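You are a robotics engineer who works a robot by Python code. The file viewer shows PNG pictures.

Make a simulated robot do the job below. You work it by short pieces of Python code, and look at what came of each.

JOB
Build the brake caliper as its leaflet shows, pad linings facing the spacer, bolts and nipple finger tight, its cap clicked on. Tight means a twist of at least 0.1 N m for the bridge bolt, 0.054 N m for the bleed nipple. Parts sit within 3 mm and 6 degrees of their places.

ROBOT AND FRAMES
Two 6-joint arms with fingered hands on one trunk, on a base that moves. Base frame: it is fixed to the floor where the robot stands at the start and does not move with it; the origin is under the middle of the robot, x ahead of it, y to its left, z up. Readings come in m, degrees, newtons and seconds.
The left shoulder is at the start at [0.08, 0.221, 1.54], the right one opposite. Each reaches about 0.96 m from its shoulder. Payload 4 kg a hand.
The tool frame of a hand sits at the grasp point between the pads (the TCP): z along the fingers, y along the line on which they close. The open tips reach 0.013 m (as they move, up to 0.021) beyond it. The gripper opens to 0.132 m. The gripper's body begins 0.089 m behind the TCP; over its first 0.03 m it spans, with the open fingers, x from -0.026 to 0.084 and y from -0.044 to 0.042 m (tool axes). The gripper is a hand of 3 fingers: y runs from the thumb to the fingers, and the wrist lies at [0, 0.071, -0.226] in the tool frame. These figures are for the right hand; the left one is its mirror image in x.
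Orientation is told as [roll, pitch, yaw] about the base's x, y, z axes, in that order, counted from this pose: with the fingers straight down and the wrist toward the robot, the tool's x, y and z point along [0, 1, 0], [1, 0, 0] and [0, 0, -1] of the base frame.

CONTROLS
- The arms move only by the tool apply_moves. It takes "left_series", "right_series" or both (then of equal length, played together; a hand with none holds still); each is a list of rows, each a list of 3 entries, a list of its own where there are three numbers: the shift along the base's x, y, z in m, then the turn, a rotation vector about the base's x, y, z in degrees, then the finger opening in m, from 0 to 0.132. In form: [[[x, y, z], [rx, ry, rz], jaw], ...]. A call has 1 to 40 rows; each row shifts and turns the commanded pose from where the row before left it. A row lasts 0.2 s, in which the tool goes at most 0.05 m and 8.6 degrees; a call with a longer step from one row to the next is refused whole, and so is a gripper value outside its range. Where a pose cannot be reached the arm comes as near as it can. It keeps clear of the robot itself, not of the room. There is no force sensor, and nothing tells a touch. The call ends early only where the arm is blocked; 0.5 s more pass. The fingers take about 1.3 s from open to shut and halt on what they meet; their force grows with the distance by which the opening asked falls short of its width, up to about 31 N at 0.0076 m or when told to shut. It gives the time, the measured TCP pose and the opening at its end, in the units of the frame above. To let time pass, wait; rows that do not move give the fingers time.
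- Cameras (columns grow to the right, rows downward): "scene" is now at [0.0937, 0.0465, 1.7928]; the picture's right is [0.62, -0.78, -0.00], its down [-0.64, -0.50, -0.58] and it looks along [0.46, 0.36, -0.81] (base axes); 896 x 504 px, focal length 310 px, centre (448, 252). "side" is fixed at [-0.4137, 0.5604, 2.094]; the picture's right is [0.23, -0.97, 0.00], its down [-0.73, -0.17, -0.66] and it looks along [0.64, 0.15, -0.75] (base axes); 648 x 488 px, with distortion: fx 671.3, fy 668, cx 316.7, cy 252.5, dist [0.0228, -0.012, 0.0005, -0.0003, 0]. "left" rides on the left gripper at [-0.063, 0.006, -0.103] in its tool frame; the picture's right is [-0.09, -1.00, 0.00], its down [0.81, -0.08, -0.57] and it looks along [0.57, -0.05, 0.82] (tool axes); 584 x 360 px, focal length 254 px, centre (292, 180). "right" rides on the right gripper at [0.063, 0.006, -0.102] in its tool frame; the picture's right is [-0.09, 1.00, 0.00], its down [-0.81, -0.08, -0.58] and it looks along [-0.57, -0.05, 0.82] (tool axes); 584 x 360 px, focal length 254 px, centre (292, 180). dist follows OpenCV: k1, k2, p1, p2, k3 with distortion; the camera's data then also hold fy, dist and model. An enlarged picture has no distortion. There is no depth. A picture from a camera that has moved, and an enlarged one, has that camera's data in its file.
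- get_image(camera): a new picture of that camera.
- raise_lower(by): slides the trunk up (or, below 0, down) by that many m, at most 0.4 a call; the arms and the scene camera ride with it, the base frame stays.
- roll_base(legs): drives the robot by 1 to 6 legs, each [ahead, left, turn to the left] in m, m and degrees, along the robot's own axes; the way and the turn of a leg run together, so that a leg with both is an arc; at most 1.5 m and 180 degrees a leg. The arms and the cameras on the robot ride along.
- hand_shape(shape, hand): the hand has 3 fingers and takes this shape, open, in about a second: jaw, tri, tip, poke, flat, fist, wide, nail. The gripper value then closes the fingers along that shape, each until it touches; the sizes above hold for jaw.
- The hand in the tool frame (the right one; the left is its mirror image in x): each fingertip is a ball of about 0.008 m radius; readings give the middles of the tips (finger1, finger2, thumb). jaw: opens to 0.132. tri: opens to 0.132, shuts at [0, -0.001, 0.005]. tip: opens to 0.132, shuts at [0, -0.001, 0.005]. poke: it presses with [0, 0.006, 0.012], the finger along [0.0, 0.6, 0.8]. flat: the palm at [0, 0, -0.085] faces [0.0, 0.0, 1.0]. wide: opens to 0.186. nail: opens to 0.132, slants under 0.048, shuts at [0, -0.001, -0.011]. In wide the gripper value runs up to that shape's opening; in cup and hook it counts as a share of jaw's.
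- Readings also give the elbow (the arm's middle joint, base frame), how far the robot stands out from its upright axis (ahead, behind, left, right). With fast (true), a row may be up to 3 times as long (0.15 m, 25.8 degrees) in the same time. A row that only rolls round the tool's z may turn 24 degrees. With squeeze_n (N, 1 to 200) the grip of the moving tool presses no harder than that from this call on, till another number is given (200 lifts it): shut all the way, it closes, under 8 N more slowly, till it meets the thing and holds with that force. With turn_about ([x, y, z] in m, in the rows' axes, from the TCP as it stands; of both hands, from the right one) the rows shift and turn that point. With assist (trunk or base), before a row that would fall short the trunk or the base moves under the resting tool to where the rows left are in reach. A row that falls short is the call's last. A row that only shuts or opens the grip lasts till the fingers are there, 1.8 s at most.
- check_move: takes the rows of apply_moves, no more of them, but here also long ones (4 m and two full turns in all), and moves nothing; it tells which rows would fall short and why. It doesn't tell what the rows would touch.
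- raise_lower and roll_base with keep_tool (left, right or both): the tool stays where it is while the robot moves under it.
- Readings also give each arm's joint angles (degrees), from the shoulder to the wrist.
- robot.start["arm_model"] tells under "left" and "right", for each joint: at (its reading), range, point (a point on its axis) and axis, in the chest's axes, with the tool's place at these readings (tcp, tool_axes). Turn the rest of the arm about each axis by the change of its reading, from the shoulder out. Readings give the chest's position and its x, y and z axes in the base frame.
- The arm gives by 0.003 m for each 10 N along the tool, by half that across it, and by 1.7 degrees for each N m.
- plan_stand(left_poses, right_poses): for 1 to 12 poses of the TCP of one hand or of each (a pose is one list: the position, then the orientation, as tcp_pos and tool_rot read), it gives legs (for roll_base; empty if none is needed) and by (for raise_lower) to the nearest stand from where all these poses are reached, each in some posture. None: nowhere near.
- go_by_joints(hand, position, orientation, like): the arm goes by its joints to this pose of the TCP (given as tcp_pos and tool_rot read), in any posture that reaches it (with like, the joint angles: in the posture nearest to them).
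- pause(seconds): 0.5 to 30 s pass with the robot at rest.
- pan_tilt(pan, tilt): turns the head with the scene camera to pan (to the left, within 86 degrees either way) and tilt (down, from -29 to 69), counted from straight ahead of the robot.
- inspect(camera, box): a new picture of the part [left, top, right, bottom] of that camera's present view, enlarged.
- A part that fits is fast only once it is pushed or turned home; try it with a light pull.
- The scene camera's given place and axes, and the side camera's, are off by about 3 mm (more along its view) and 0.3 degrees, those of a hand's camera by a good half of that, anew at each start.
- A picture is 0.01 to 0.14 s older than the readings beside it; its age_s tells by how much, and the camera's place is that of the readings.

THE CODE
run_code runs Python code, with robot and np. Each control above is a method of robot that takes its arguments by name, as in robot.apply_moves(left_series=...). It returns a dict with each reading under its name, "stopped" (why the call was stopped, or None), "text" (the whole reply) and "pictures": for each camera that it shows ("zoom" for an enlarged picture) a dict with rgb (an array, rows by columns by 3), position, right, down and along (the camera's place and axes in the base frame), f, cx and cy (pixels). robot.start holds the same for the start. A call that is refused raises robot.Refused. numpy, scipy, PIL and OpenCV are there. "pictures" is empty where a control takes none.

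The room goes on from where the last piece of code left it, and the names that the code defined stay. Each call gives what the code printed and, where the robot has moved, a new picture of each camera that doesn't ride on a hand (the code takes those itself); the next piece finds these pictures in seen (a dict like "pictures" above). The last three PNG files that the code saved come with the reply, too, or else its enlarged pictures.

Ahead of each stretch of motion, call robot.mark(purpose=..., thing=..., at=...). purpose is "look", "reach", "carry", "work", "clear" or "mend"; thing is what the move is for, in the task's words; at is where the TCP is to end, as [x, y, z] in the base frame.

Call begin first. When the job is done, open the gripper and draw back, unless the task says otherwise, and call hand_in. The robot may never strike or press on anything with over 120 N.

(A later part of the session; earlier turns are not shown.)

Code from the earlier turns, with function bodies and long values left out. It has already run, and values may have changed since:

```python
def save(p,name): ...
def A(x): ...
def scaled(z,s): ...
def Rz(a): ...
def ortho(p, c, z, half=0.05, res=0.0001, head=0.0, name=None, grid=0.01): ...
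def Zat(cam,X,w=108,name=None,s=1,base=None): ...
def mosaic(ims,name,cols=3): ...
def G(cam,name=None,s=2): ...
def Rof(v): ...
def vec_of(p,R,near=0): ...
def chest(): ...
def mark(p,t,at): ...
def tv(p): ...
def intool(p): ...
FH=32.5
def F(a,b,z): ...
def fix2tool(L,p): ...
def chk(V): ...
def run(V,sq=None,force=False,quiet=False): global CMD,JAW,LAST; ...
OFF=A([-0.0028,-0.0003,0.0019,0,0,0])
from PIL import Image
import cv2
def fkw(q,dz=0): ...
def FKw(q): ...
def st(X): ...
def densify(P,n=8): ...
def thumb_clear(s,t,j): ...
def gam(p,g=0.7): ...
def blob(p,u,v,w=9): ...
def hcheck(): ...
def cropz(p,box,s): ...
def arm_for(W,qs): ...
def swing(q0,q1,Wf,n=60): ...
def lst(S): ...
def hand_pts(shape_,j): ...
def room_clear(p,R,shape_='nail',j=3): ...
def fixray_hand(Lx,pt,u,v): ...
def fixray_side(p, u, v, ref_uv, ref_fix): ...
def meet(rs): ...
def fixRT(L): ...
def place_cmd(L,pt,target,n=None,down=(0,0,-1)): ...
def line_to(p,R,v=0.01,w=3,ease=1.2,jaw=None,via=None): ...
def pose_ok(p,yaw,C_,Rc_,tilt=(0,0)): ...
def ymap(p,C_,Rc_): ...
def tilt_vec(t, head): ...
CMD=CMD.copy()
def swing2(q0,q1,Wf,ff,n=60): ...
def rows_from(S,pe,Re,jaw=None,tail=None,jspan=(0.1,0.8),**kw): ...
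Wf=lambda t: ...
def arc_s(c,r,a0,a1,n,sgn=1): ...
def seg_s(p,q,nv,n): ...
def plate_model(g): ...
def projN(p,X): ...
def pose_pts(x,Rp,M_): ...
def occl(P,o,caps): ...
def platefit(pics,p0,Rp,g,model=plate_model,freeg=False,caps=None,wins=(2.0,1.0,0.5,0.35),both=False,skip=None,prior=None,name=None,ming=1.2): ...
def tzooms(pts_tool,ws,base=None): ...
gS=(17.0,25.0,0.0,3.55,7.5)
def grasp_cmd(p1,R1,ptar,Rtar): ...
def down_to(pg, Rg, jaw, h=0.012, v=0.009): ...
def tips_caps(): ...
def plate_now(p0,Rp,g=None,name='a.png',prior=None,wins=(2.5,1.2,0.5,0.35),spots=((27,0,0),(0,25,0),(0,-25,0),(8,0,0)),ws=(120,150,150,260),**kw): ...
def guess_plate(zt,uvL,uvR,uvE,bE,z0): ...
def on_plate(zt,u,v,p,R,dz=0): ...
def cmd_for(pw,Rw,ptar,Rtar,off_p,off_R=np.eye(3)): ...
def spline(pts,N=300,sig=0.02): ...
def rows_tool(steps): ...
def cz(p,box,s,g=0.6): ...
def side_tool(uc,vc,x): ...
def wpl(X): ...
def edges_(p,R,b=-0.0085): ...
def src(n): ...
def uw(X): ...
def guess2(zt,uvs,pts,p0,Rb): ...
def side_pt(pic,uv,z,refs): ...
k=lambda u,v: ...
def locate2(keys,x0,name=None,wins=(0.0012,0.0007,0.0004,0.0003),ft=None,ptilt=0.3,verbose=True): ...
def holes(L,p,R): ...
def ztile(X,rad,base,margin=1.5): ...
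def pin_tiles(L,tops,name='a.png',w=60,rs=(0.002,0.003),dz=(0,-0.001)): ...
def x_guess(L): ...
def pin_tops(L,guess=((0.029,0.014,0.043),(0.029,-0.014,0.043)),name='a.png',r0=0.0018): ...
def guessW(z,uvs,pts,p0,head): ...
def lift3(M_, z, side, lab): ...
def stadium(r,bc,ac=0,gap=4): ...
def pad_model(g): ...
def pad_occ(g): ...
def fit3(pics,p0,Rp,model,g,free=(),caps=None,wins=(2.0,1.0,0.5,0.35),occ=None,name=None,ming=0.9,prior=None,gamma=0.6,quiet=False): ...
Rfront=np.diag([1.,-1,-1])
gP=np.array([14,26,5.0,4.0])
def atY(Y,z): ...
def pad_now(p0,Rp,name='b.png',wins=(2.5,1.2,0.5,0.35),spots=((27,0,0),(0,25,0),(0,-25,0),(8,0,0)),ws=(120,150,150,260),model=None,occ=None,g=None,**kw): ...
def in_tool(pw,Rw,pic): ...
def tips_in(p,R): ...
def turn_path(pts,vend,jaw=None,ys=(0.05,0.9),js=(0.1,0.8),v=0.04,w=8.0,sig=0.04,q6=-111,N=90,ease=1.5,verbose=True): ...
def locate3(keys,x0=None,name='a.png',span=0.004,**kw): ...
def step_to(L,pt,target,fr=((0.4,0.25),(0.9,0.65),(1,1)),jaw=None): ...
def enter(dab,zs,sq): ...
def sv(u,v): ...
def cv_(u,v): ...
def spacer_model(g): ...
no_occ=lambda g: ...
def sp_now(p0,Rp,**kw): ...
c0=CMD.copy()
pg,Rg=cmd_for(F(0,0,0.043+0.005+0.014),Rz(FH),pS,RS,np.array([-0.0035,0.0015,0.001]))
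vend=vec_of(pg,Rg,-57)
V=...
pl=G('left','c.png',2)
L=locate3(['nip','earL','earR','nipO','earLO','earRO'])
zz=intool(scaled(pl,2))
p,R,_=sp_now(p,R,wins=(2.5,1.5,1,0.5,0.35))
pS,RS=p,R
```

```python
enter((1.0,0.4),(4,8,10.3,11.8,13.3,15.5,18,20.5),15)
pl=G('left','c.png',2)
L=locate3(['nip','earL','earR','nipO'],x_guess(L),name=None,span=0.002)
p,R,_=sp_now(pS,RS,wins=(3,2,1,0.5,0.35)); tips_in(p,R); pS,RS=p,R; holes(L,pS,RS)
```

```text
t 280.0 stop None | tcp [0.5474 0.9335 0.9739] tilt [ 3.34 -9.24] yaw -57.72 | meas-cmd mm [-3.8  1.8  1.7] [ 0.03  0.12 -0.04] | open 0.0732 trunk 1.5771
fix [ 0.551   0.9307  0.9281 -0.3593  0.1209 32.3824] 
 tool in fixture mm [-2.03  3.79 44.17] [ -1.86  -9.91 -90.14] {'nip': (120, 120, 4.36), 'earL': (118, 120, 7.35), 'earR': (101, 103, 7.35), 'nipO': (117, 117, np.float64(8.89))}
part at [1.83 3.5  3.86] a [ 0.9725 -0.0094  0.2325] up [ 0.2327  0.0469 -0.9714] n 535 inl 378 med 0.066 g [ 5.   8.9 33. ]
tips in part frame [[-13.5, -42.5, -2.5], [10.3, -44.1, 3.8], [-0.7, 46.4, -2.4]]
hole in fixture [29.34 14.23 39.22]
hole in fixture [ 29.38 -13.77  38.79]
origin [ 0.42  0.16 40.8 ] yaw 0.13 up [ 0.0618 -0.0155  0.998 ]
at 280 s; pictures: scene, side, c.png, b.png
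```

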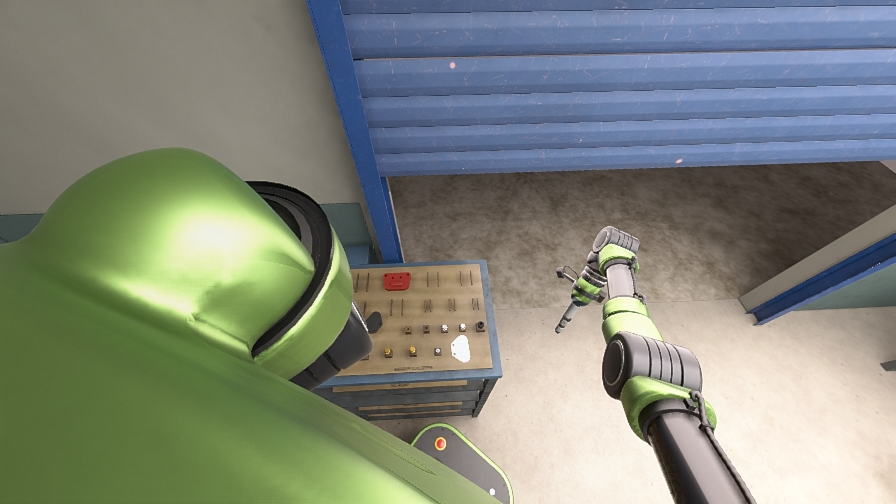

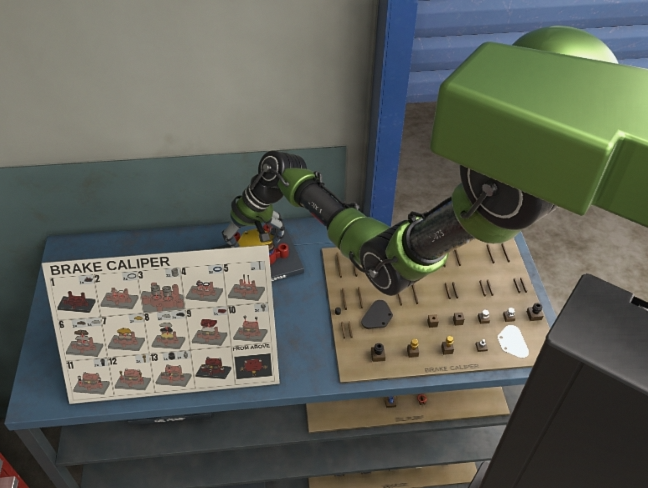

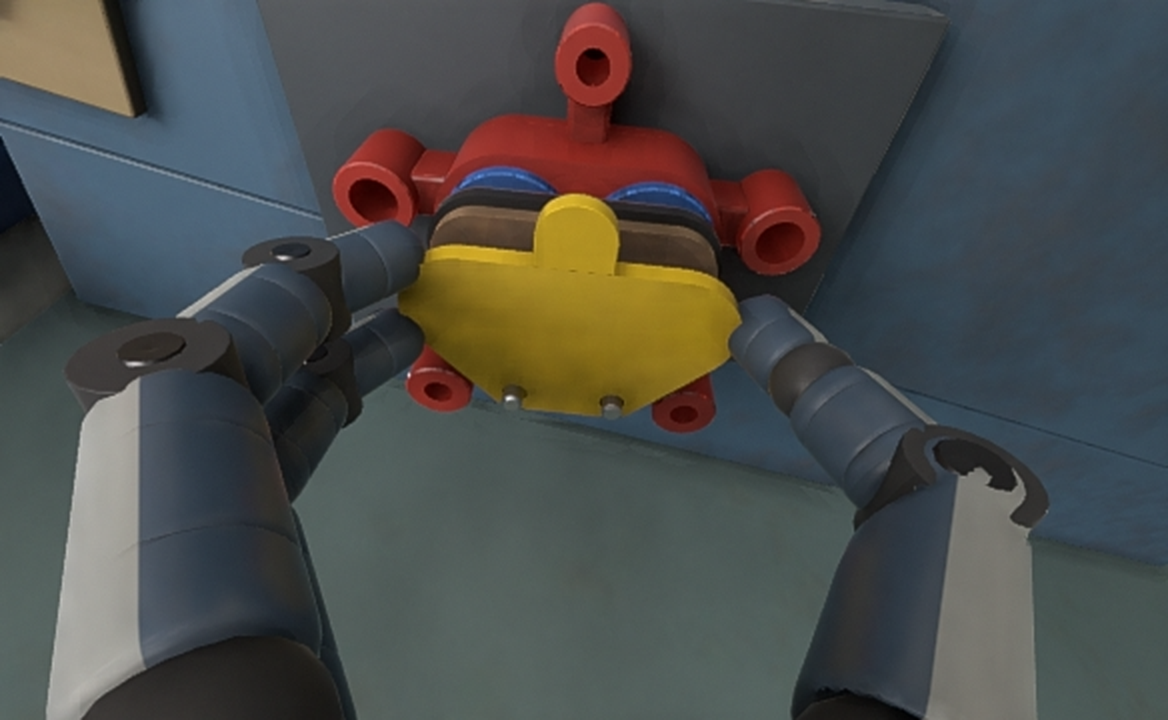

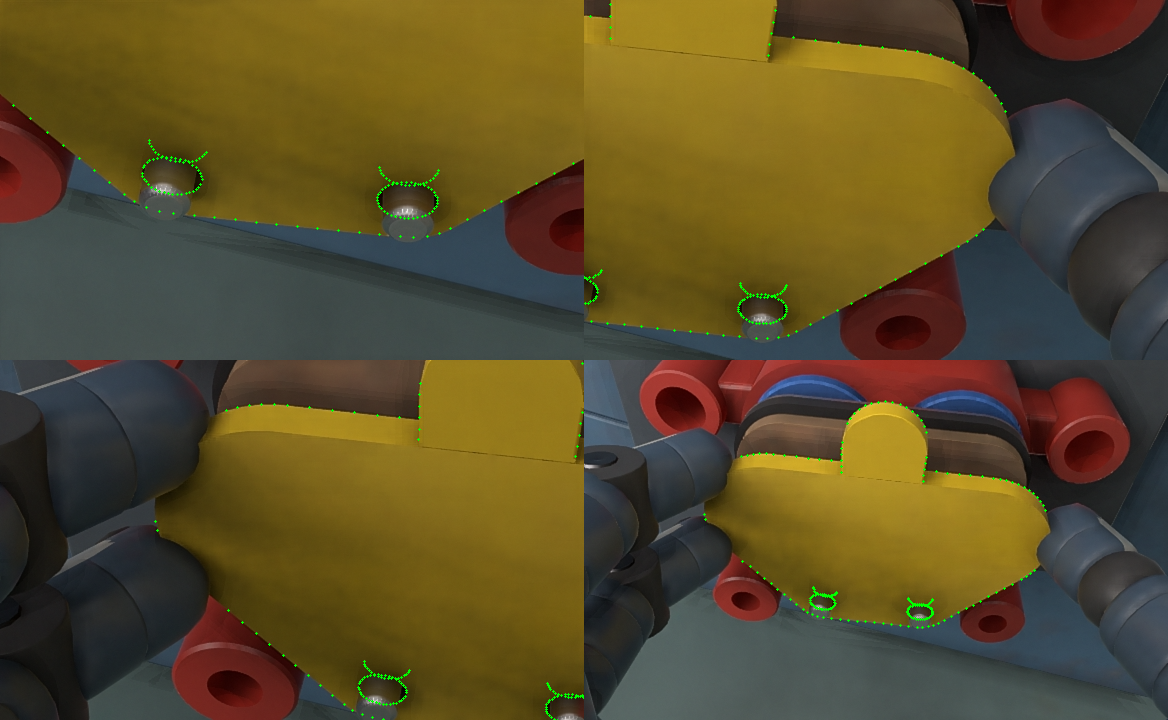

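```python
V=step_to(L,pS,[0.0003,0.0,0.0233],fr=((0.7,0.15),(1,0.45),(1,0.75),(1,0.93),(1,1))); run(V,sq=15)
V=np.array([np.r_[CMD[:3]+[0,0,z/1000],CMD[3:],j] for z,j in ((0,0.082),(0,0.092),(5,0.094),(22,0.094),(42,0.094),(50,0.094))])
mark('clear','spacer',V[-1]); run(V)
pl=G('left','c.png',2)
L=locate3(['nip','earL','earR','postL','postR','nipO'],x_guess(L),name=None,span=0.002)
p,R,_=sp_now(fix2tool(L,[0,0,0.0222]),L['R'].T,name=None,wins=(2,1,0.5,0.35),ws=(90,100,100,210)); holes(L,p,R)
zs=tzooms([fix2tool(L,t) for t in ((0.029,0.014,0.043),(0.029,-0.014,0.043))],[50,50]); mosaic([gam(z,0.8)['rgb'] for z in zs],'b.png',2); Lz=L
s_now=G('side'); sc=G('scene')
zP=Zat('side',np.array([0.460,0.633,0.905]),108,None,2,base=s_now); save(gam(zP,0.7),'a.png')
```

```text
shift [ -0.01  -0.2  -17.5 ]
t 281.5 stop None | tcp [0.5486 0.9328 0.9584] tilt [ 3.57 -9.45] yaw -57.83 | meas-cmd mm [-2.6  1.3  3.7] [ 0.25 -0.08 -0.14] | open 0.0711 trunk 1.5772
t 284.5 stop None | tcp [0.5468 0.9331 1.0067] tilt [ 3.6  -9.43] yaw -57.63 | meas-cmd mm [-4.4  1.6  2. ] [ 0.29 -0.07  0.06] | open 0.0942 trunk 1.5771
fix [ 0.5511  0.9291  0.9296 -0.2164 -0.2219 32.3262] 
 tool in fixture mm [-1.28  2.8  76.92] [ -1.82  -9.66 -90.15] {'nip': (120, 120, 4.36), 'earL': (120, 120, 7.35), 'earR': (120, 120, 7.35), 'postL': (120, 120, 4.35), 'postR': (120, 120, 4.35), 'nipO': (91, 91, np.float64(8.9))}
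part at [-6.47  1.79 54.37] a [0.9852 0.003  0.1716] up [ 0.1714  0.0322 -0.9847] n 419 inl 334 med 0.053 g [ 5.   8.9 33. ]
hole in fixture [30.57 13.05 22.23]
hole in fixture [ 30.34 -14.95  22.2 ]
origin [ 1.45 -0.71 22.32] yaw -0.48 up [ 0.0036 -0.0012  1.    ]
at 285 s; pictures: scene, side, c.png, b.png, a.png
```

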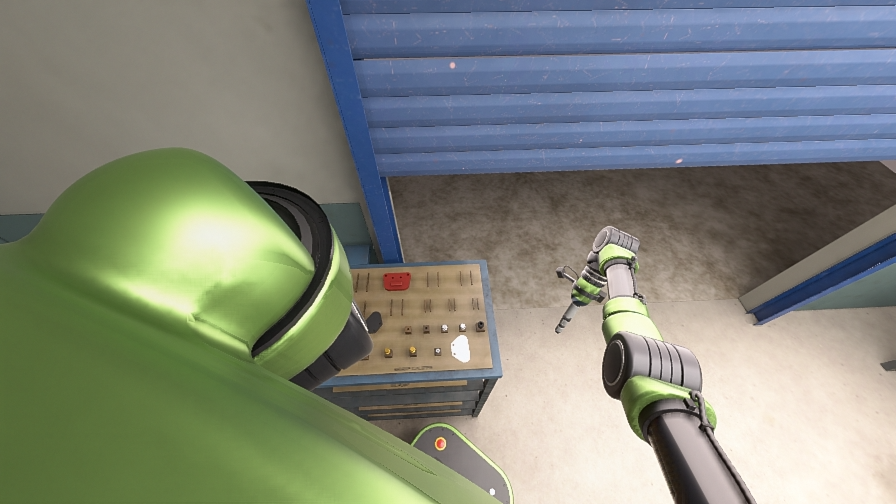

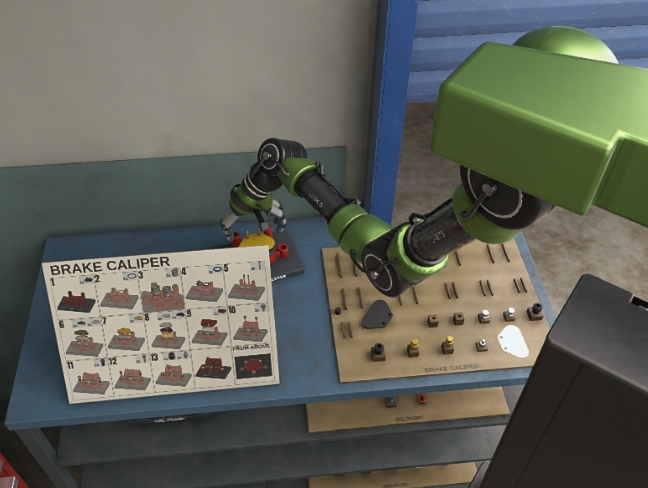

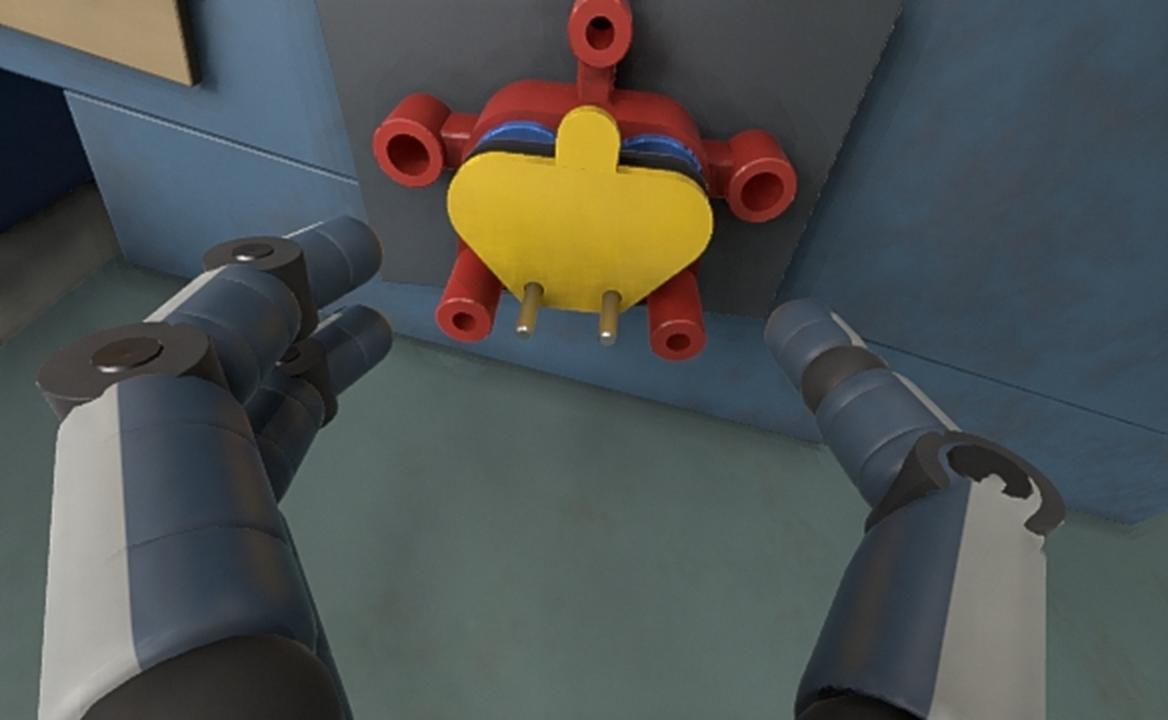

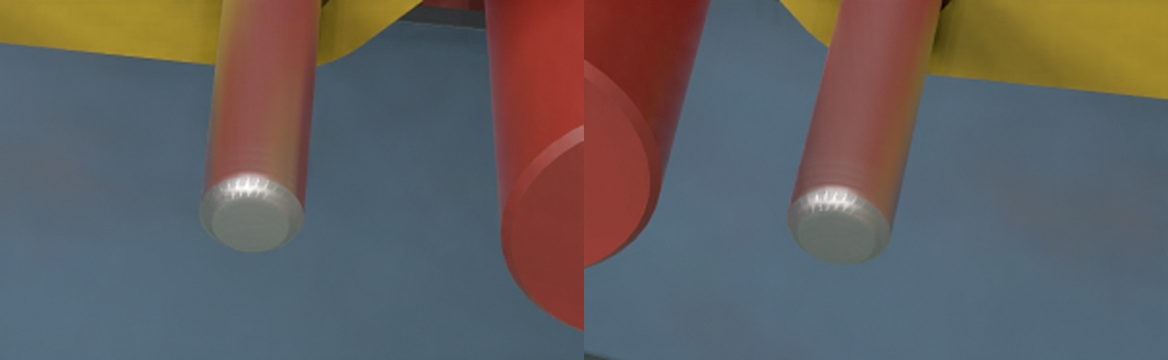

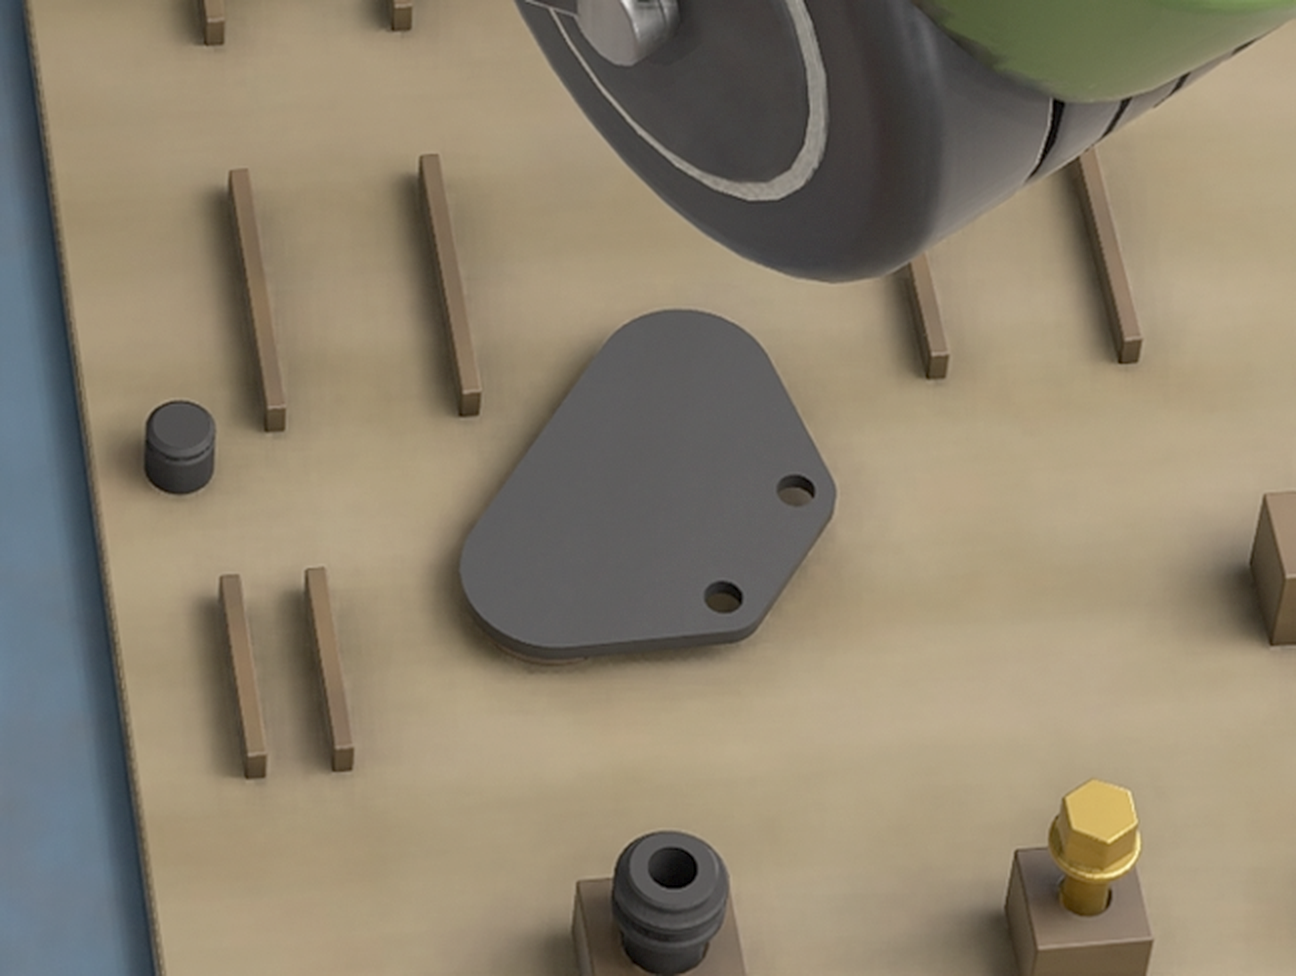

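```python
for z,uv in zip(zs,((251,225),(838-584,238))):
    o,r=fixray_hand(Lz,z,*uv); print([((o+r*(zz-o[2])/r[2])*1000).round(2) for zz in (0.043,0.0435)])
def padB_model(g):
    M_,lab=plate_model(gS); parts=[lift3(M_,0,1,'top'),lift3(M_[lab=='hole'],0,-1,'top'),lift3(M_,-g[0],-1,'bot')]
    return np.vstack([x for x,_ in parts]),np.array(sum([l for _,l in parts],[]))
p,R=guessW(zP,[(796,490),(723,597),(688,310),(461,572)],[(29,14,0),(29,-14,0),(-10,38.7,0),(-14,-34.6,0)],[0.46,0.633,0.905],-108)
p,R,g=fit3([zP],p,R,padB_model,[4],name='a.png',wins=(3,2,1,0.5,0.35)); print(uw(p),np.degrees(np.arctan2(R[1,0],R[0,0])),np.degrees(np.arccos(R[2,2])))
o=A(zP['position']); pB=o+(p-o)*(0.9055-o[2])/(p[2]-o[2]); print(uw(pB),pB); hB=np.degrees(np.arctan2(R[1,0],R[0,0]))
C_,Rc_=chest()
for yaw in (hB+90,hB-90):
    for z in (0.901,0.93):
        e=pose_ok(np.r_[pB[:2],z],yaw,C_,Rc_); print('pick',round(yaw),z,None if e is None else (e[0].round(0),round(e[1],1),round(e[2],3)))
for dz in (0,-0.02,-0.05):
  for yaw in (122.5,-57.5):
    for z in (0.034,0.066):
        e=pose_ok(F(0,0,z)-OFF[:3],yaw,C_+[0,0,dz],Rc_); print('place',dz,yaw,z,None if e is None else (e[0].round(0),round(e[1],1),round(e[2],3)),room_clear(F(0,0,z),Rof([0,0,0,0,0,yaw]),'tip',75))
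```

```text
[array([32.62, 11.87, 43.  ]), array([32.16, 11.82, 43.5 ])]
[array([ 33.6 , -15.87,  43.  ]), array([ 33.14, -15.81,  43.5 ])]
part at [468.94 639.42 895.52] a [-0.3188 -0.9478 -0.0008] up [-0.0036  0.0004  1.    ] n 222 inl 182 med 0.044 g [4.]
[649.6 454.7 895.5] -108.590739642381 0.20628882405598073
[642.4 456.5 905.5] [0.4616 0.6388 0.9055]
pick -19 0.901 (array([  48.,   -3.,    0.,   87.,  -29., -112.,  -49.]), np.float64(3.1), np.float64(0.17))
pick -19 0.93 (array([  48.,   -4.,    0.,   92.,  -30., -116.,  -52.]), np.float64(-1.2), np.float64(0.166))
pick -199 0.901 (array([ 69., -15.,   0.,  98.,  39., -69., 104.]), np.float64(37.6), np.float64(0.122))
pick -199 0.93 (array([ 69., -16.,   0., 104.,  38., -73., 108.]), np.float64(37.6), np.float64(0.125))
place 0 122.5 0.034 None (np.float64(0.185), np.float64(0.053), np.float64(0.95))
place 0 122.5 0.066 (array([ 82.,  44.,   0.,  32.,  35., -96.,  60.]), np.float64(19.0), np.float64(0.077)) (np.float64(0.185), np.float64(0.053), np.float64(0.982))
place 0 -57.5 0.034 (array([ 69.,  32.,   0.,  49., -41., -74., -95.]), np.float64(37.9), np.float64(0.096)) (np.float64(0.136), np.float64(0.068), np.float64(0.95))
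place 0 -57.5 0.066 (array([ 69.,  30.,   0.,  57., -40., -79., -99.]), np.float64(36.5), np.float64(0.104)) (np.float64(0.136), np.float64(0.068), np.float64(0.982))
place -0.02 122.5 0.034 (array([ 82.,  47.,   0.,  25.,  35., -92.,  58.]), np.float64(22.6), np.float64(0.06)) (np.float64(0.185), np.float64(0.053), np.float64(0.95))
place -0.02 122.5 0.066 (array([  82.,   42.,    0.,   40.,   35., -100.,   63.]), np.float64(14.5), np.float64(0.063)) (np.float64(0.185), np.float64(0.053), np.float64(0.982))
place -0.02 -57.5 0.034 (array([ 69.,  31.,   0.,  54., -40., -77., -98.]), np.float64(37.8), np.float64(0.091)) (np.float64(0.136), np.float64(0.068), np.float64(0.95))
place -0.02 -57.5 0.066 (array([  69.,   30.,    0.,   61.,  -39.,  -81., -102.]), np.float64(33.6), np.float64(0.099)) (np.float64(0.136), np.float64(0.068), np.float64(0.982))
place -0.05 122.5 0.034 (array([  82.,   42.,    0.,   39.,   35., -100.,   63.]), np.float64(14.9), np.float64(0.036)) (np.float64(0.185), np.float64(0.053), np.float64(0.95))
place -0.05 122.5 0.066 (array([  82.,   40.,    0.,   48.,   36., -106.,   67.]), np.float64(9.3), np.float64(0.045)) (np.float64(0.185), np.float64(0.053), np.float64(0.982))
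place -0.05 -57.5 0.034 (array([  69.,   30.,    0.,   61.,  -39.,  -81., -102.]), np.float64(33.9), np.float64(0.085)) (np.float64(0.136), np.float64(0.068), np.float64(0.95))
place -0.05 -57.5 0.066 (array([  69.,   30.,    0.,   67.,  -39.,  -85., -105.]), np.float64(29.6), np.float64(0.092)) (np.float64(0.136), np.float64(0.068), np.float64(0.982))
at 285 s; pictures: a.png
```

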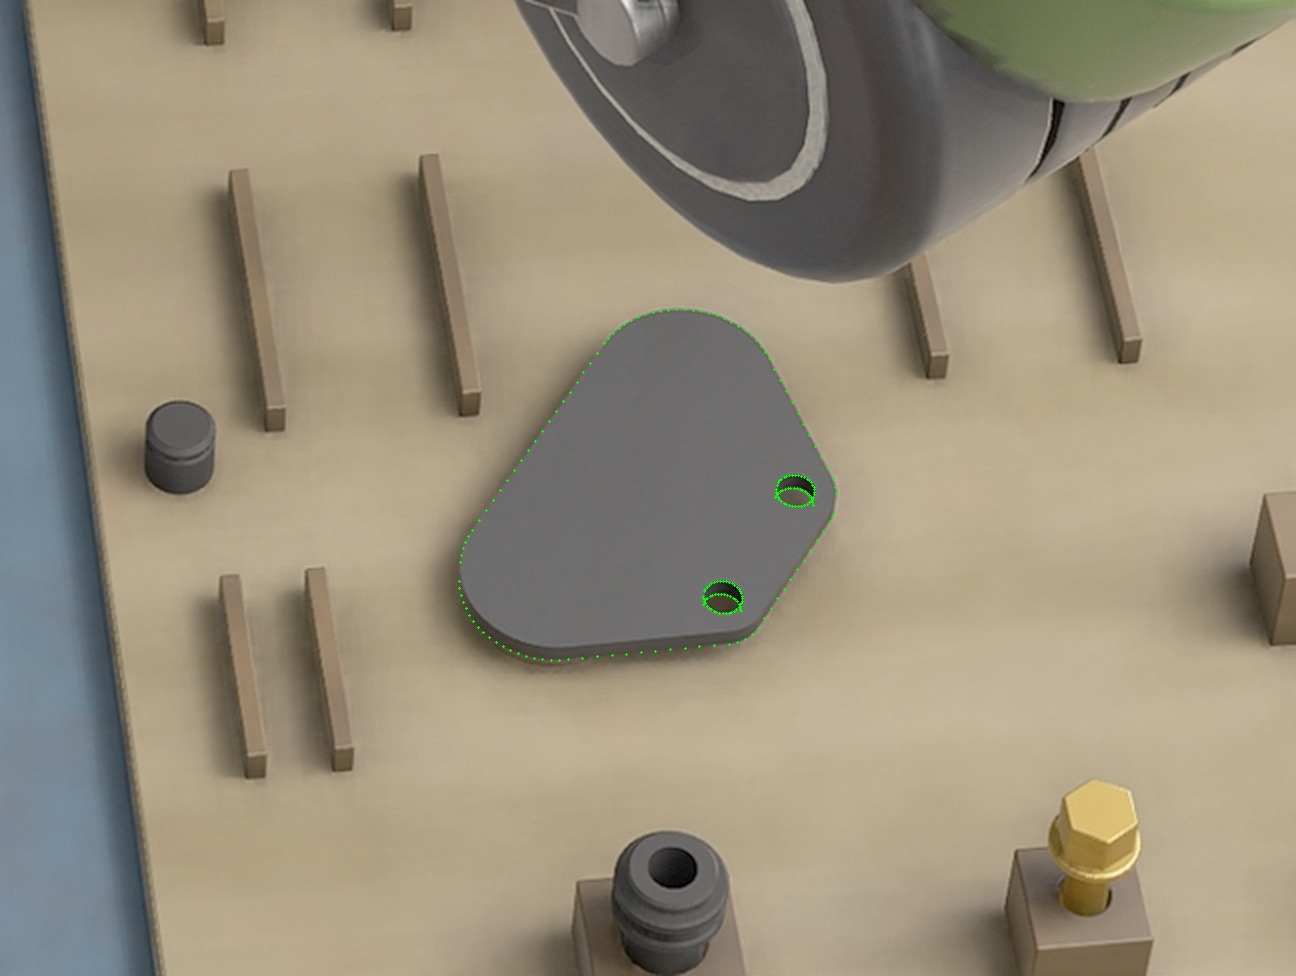

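```python
s=G('scene','a.png',1.6); d=G('side','b.png',2); l=G('left','c.png',2)
print(pB,hB,gP)
```

```text
[0.4616 0.6388 0.9055] -108.590739642381 [14. 26.  5.  4.]
at 285 s; pictures: a.png, b.png, c.png
```

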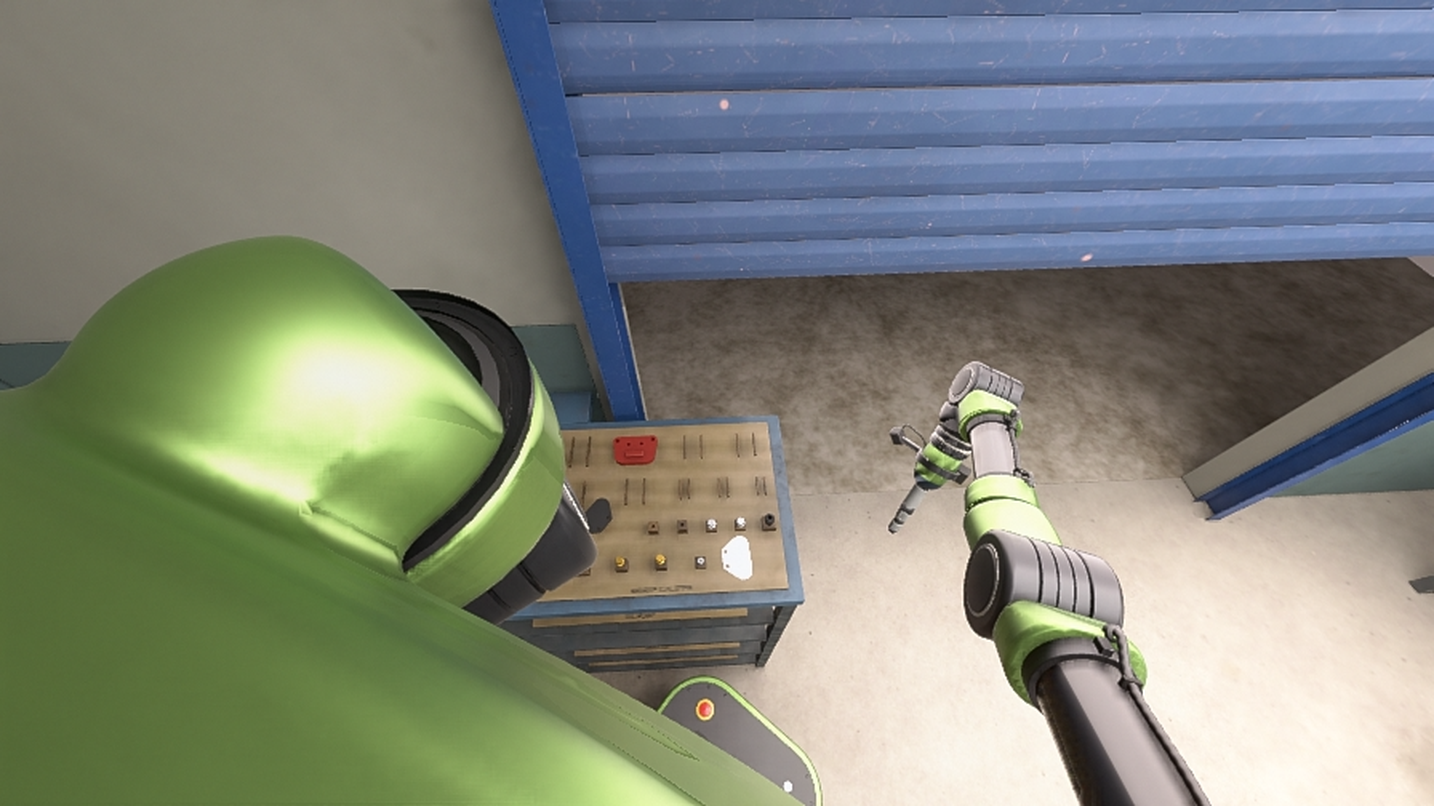

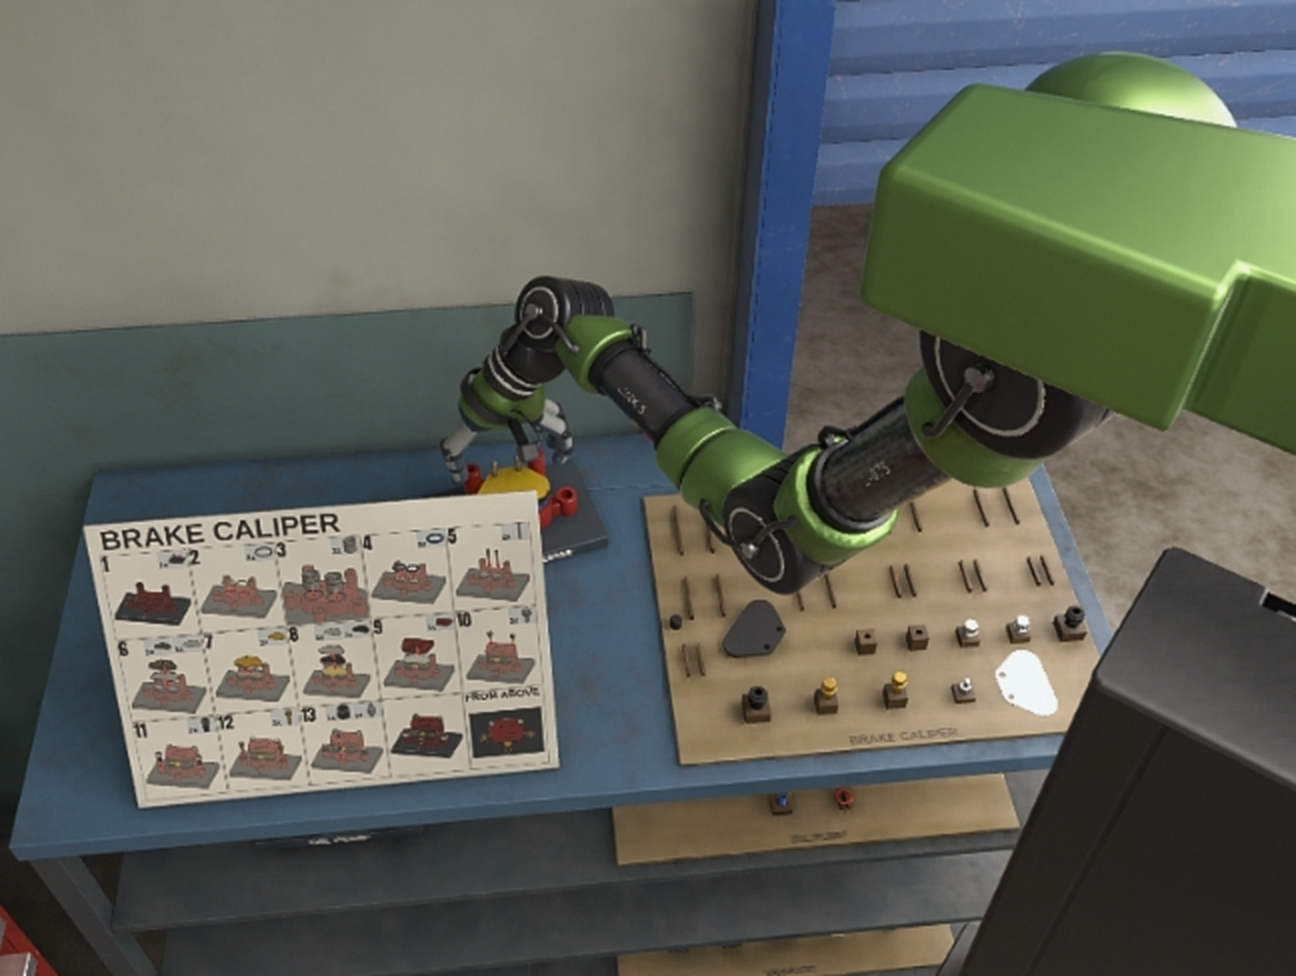

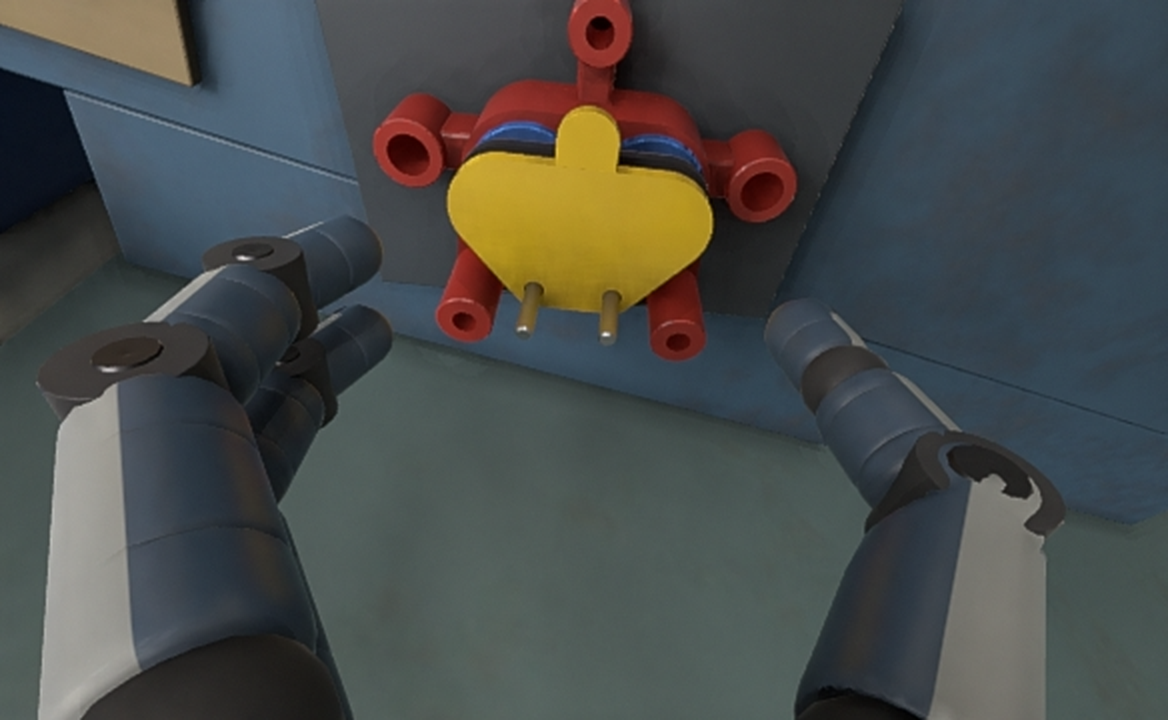

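```python
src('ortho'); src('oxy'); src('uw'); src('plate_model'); print(gS)
z=Zat('side',pB,110,'a.png',1.5)
print(z['rgb'].shape)
```

```text
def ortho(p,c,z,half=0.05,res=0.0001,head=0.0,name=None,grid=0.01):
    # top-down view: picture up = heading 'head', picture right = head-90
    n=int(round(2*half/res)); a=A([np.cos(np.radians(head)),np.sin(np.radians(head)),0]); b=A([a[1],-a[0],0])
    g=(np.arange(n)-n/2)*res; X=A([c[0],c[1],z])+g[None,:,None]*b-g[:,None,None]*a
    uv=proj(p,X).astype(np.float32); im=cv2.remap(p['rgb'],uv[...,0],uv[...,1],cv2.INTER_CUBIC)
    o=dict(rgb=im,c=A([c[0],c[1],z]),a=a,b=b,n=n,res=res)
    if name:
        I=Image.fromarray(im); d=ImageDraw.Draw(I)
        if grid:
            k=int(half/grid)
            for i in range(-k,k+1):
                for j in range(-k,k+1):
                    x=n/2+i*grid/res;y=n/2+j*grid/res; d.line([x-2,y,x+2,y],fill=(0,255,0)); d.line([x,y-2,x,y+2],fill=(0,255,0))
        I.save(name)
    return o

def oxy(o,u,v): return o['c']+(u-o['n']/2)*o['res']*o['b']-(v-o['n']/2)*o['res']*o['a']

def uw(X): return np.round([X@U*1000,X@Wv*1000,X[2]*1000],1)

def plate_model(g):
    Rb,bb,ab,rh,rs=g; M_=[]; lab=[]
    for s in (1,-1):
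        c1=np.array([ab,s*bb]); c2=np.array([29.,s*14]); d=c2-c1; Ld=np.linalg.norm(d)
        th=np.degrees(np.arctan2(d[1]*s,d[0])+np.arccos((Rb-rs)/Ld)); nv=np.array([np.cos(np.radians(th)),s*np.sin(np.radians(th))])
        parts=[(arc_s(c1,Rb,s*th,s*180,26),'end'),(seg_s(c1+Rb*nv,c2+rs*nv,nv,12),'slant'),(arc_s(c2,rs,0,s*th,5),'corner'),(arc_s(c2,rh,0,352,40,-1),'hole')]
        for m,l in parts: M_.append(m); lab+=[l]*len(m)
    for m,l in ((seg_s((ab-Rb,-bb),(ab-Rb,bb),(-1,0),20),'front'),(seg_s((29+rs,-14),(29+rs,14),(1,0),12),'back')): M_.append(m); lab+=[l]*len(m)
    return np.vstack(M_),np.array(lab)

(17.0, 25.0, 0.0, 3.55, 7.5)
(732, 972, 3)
at 285 s; pictures: a.png
```

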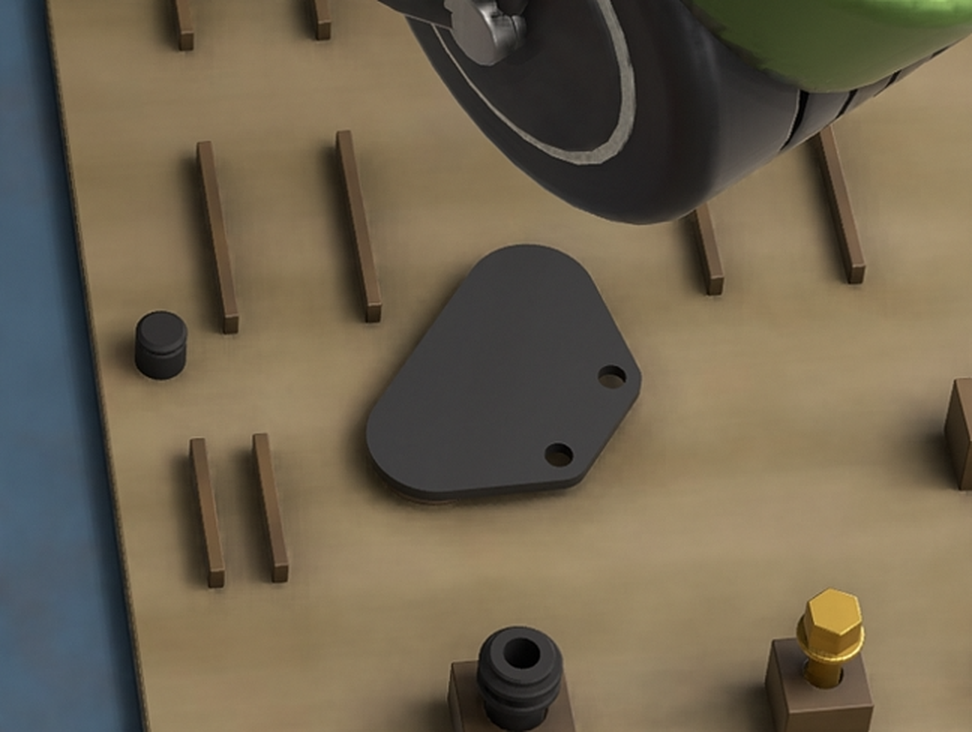

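```python
o=ortho(z,pB,pB[2],half=0.08,res=0.0002,head=18.75)
im=o['rgb'].copy()
def opx(o,X):
    d=A(X)-o['c']; return int(round(o['n']/2+d@o['b']/o['res'])),int(round(o['n']/2-d@o['a']/o['res']))
for yaw,col in ((hB+270,(0,255,0)),):
    R=Rof(np.r_[0,0,0,0,0,yaw])
    for j in (0.094,):
        for tp in ([0.012,j/2+0.0088,0],[-0.012,j/2+0.0088,0],[0,-j/2-0.0088,0]):
            cv2.circle(im,opx(o,pB+R@A(tp)),int(0.008/o['res']),col,1)
Image.fromarray(im).save('a.png')
```

```text
at 285 s; pictures: a.png
```

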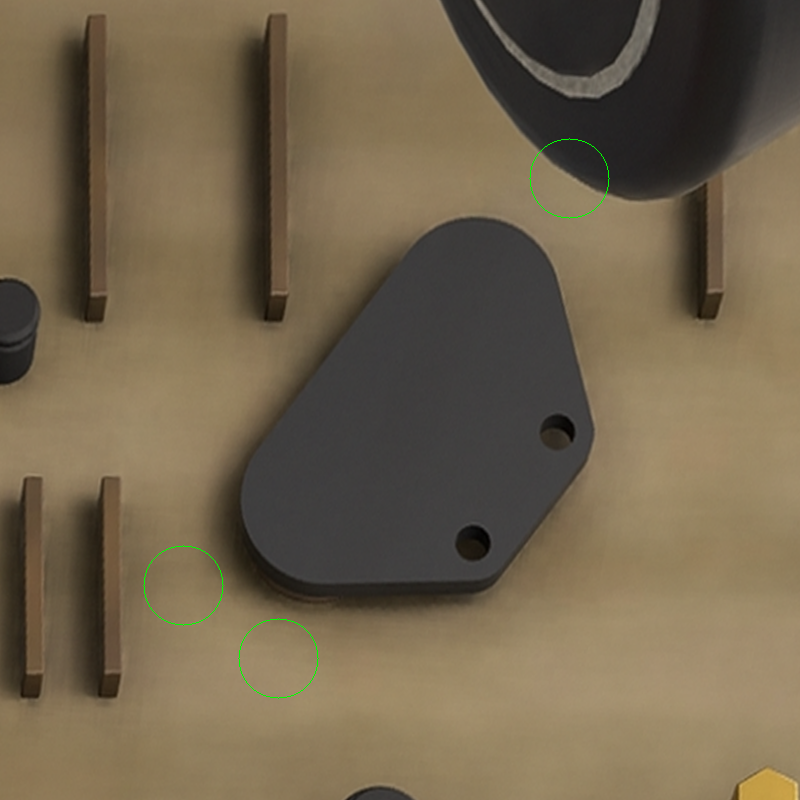

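```python
RB=Rz(hB)
pw=np.r_[pB[:2],0.8875+0.009]
Rt=RB@Rfront.T; ph=pw-Rt@A([0.0008,0.0018,0.005])-A([-0.0035,0.0015,0.001])+[0,0,0.032]
vend=vec_of(ph,Rt,161); print(vend)
V=turn_path([A([0.535,0.84,1.015]),A([0.49,0.70,0.99])],vend,jaw=0.094,ys=(0.03,0.88))
print(V[::4].round(3)); print(chk(V))
```

```text
[  0.4671   0.6374   0.9325   0.       0.     161.4093]
rows 32 max lean 26.9 q6 min -110.0 max joint step [2. 3. 0. 3. 5. 6. 8.] {'joint': (4.966, 14), 'elbow': (72.724, 0), 'leaf': (0.061, 9), 'camleaf': (0.071, 0), 'post': (0.11, 5), 'wall': (0.1, 2)}
[[  0.549   0.92    1.006   3.411  -9.401 -56.589   0.094]
 [  0.542   0.882   1.01    7.968 -12.072 -26.049   0.094]
 [  0.535   0.846   1.013  18.236 -20.155   2.523   0.094]
 [  0.525   0.809   1.009  21.637 -23.283  33.126   0.094]
 [  0.513   0.772   1.003  20.686 -22.859  63.983   0.094]
 [  0.501   0.735   0.996  16.859 -19.645  94.312   0.094]
 [  0.491   0.703   0.987   8.065 -10.296 122.294   0.094]
 [  0.481   0.675   0.967   0.862  -1.33  150.859   0.094]]
ok
at 285 s; pictures: scene, side
```

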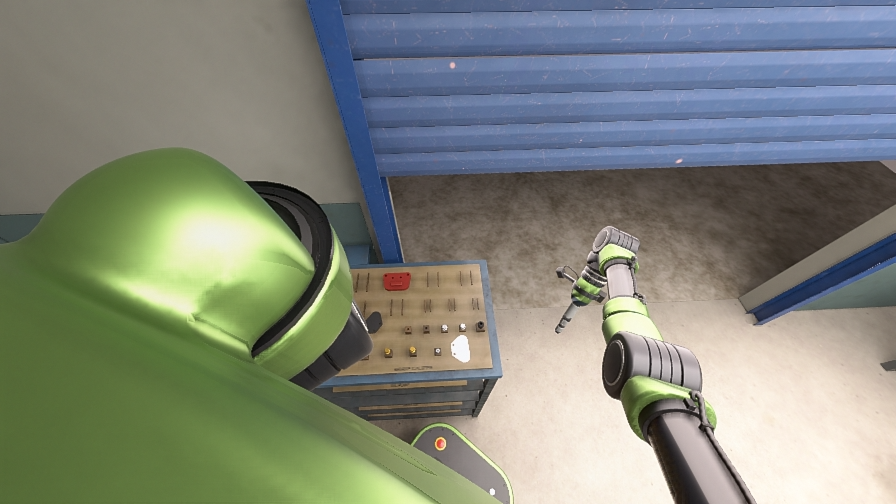

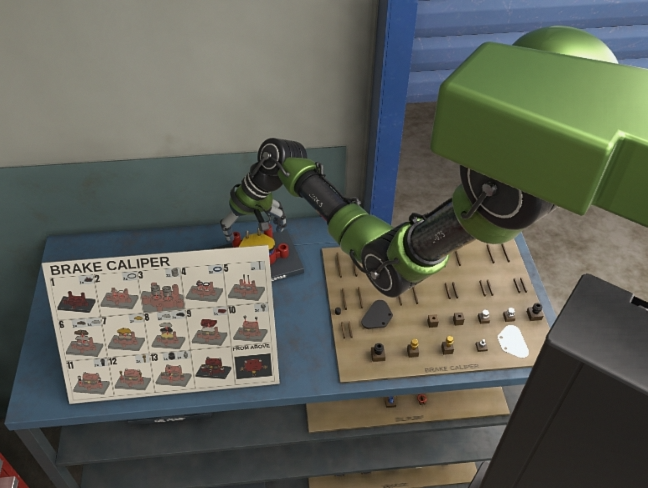

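```python
mark('reach','pad',ph-[0,0,0.032])
r=run(V,sq=15)
b=G('left','a.png',2)
p0,Rp=in_tool(pw,RB,b); print(p0*1000,Rp.round(3))
p1,R1,g1=pad_now(p0,Rp,model=padB_model,occ=no_occ,g=[4],wins=(3,2,1.2,0.5,0.35))
```

```text
t 291.5 stop None | tcp [0.4631 0.6374 0.9344] tilt [-0.28  0.1 ] yaw 161.5 | meas-cmd mm [-4.  -0.   1.9] [-0.28  0.1   0.09] | open 0.0942 trunk 1.5788
[-0.7955  1.4061 37.3805] [[ 1.     0.001  0.004]
 [ 0.001 -1.    -0.   ]
 [ 0.004  0.    -1.   ]]
part at [-1.11  0.63 37.32] a [1.     0.0018 0.0008] up [ 0.0008 -0.0003 -1.    ] n 645 inl 520 med 0.045 g [4.]
at 292 s; pictures: scene, side, a.png, b.png
```

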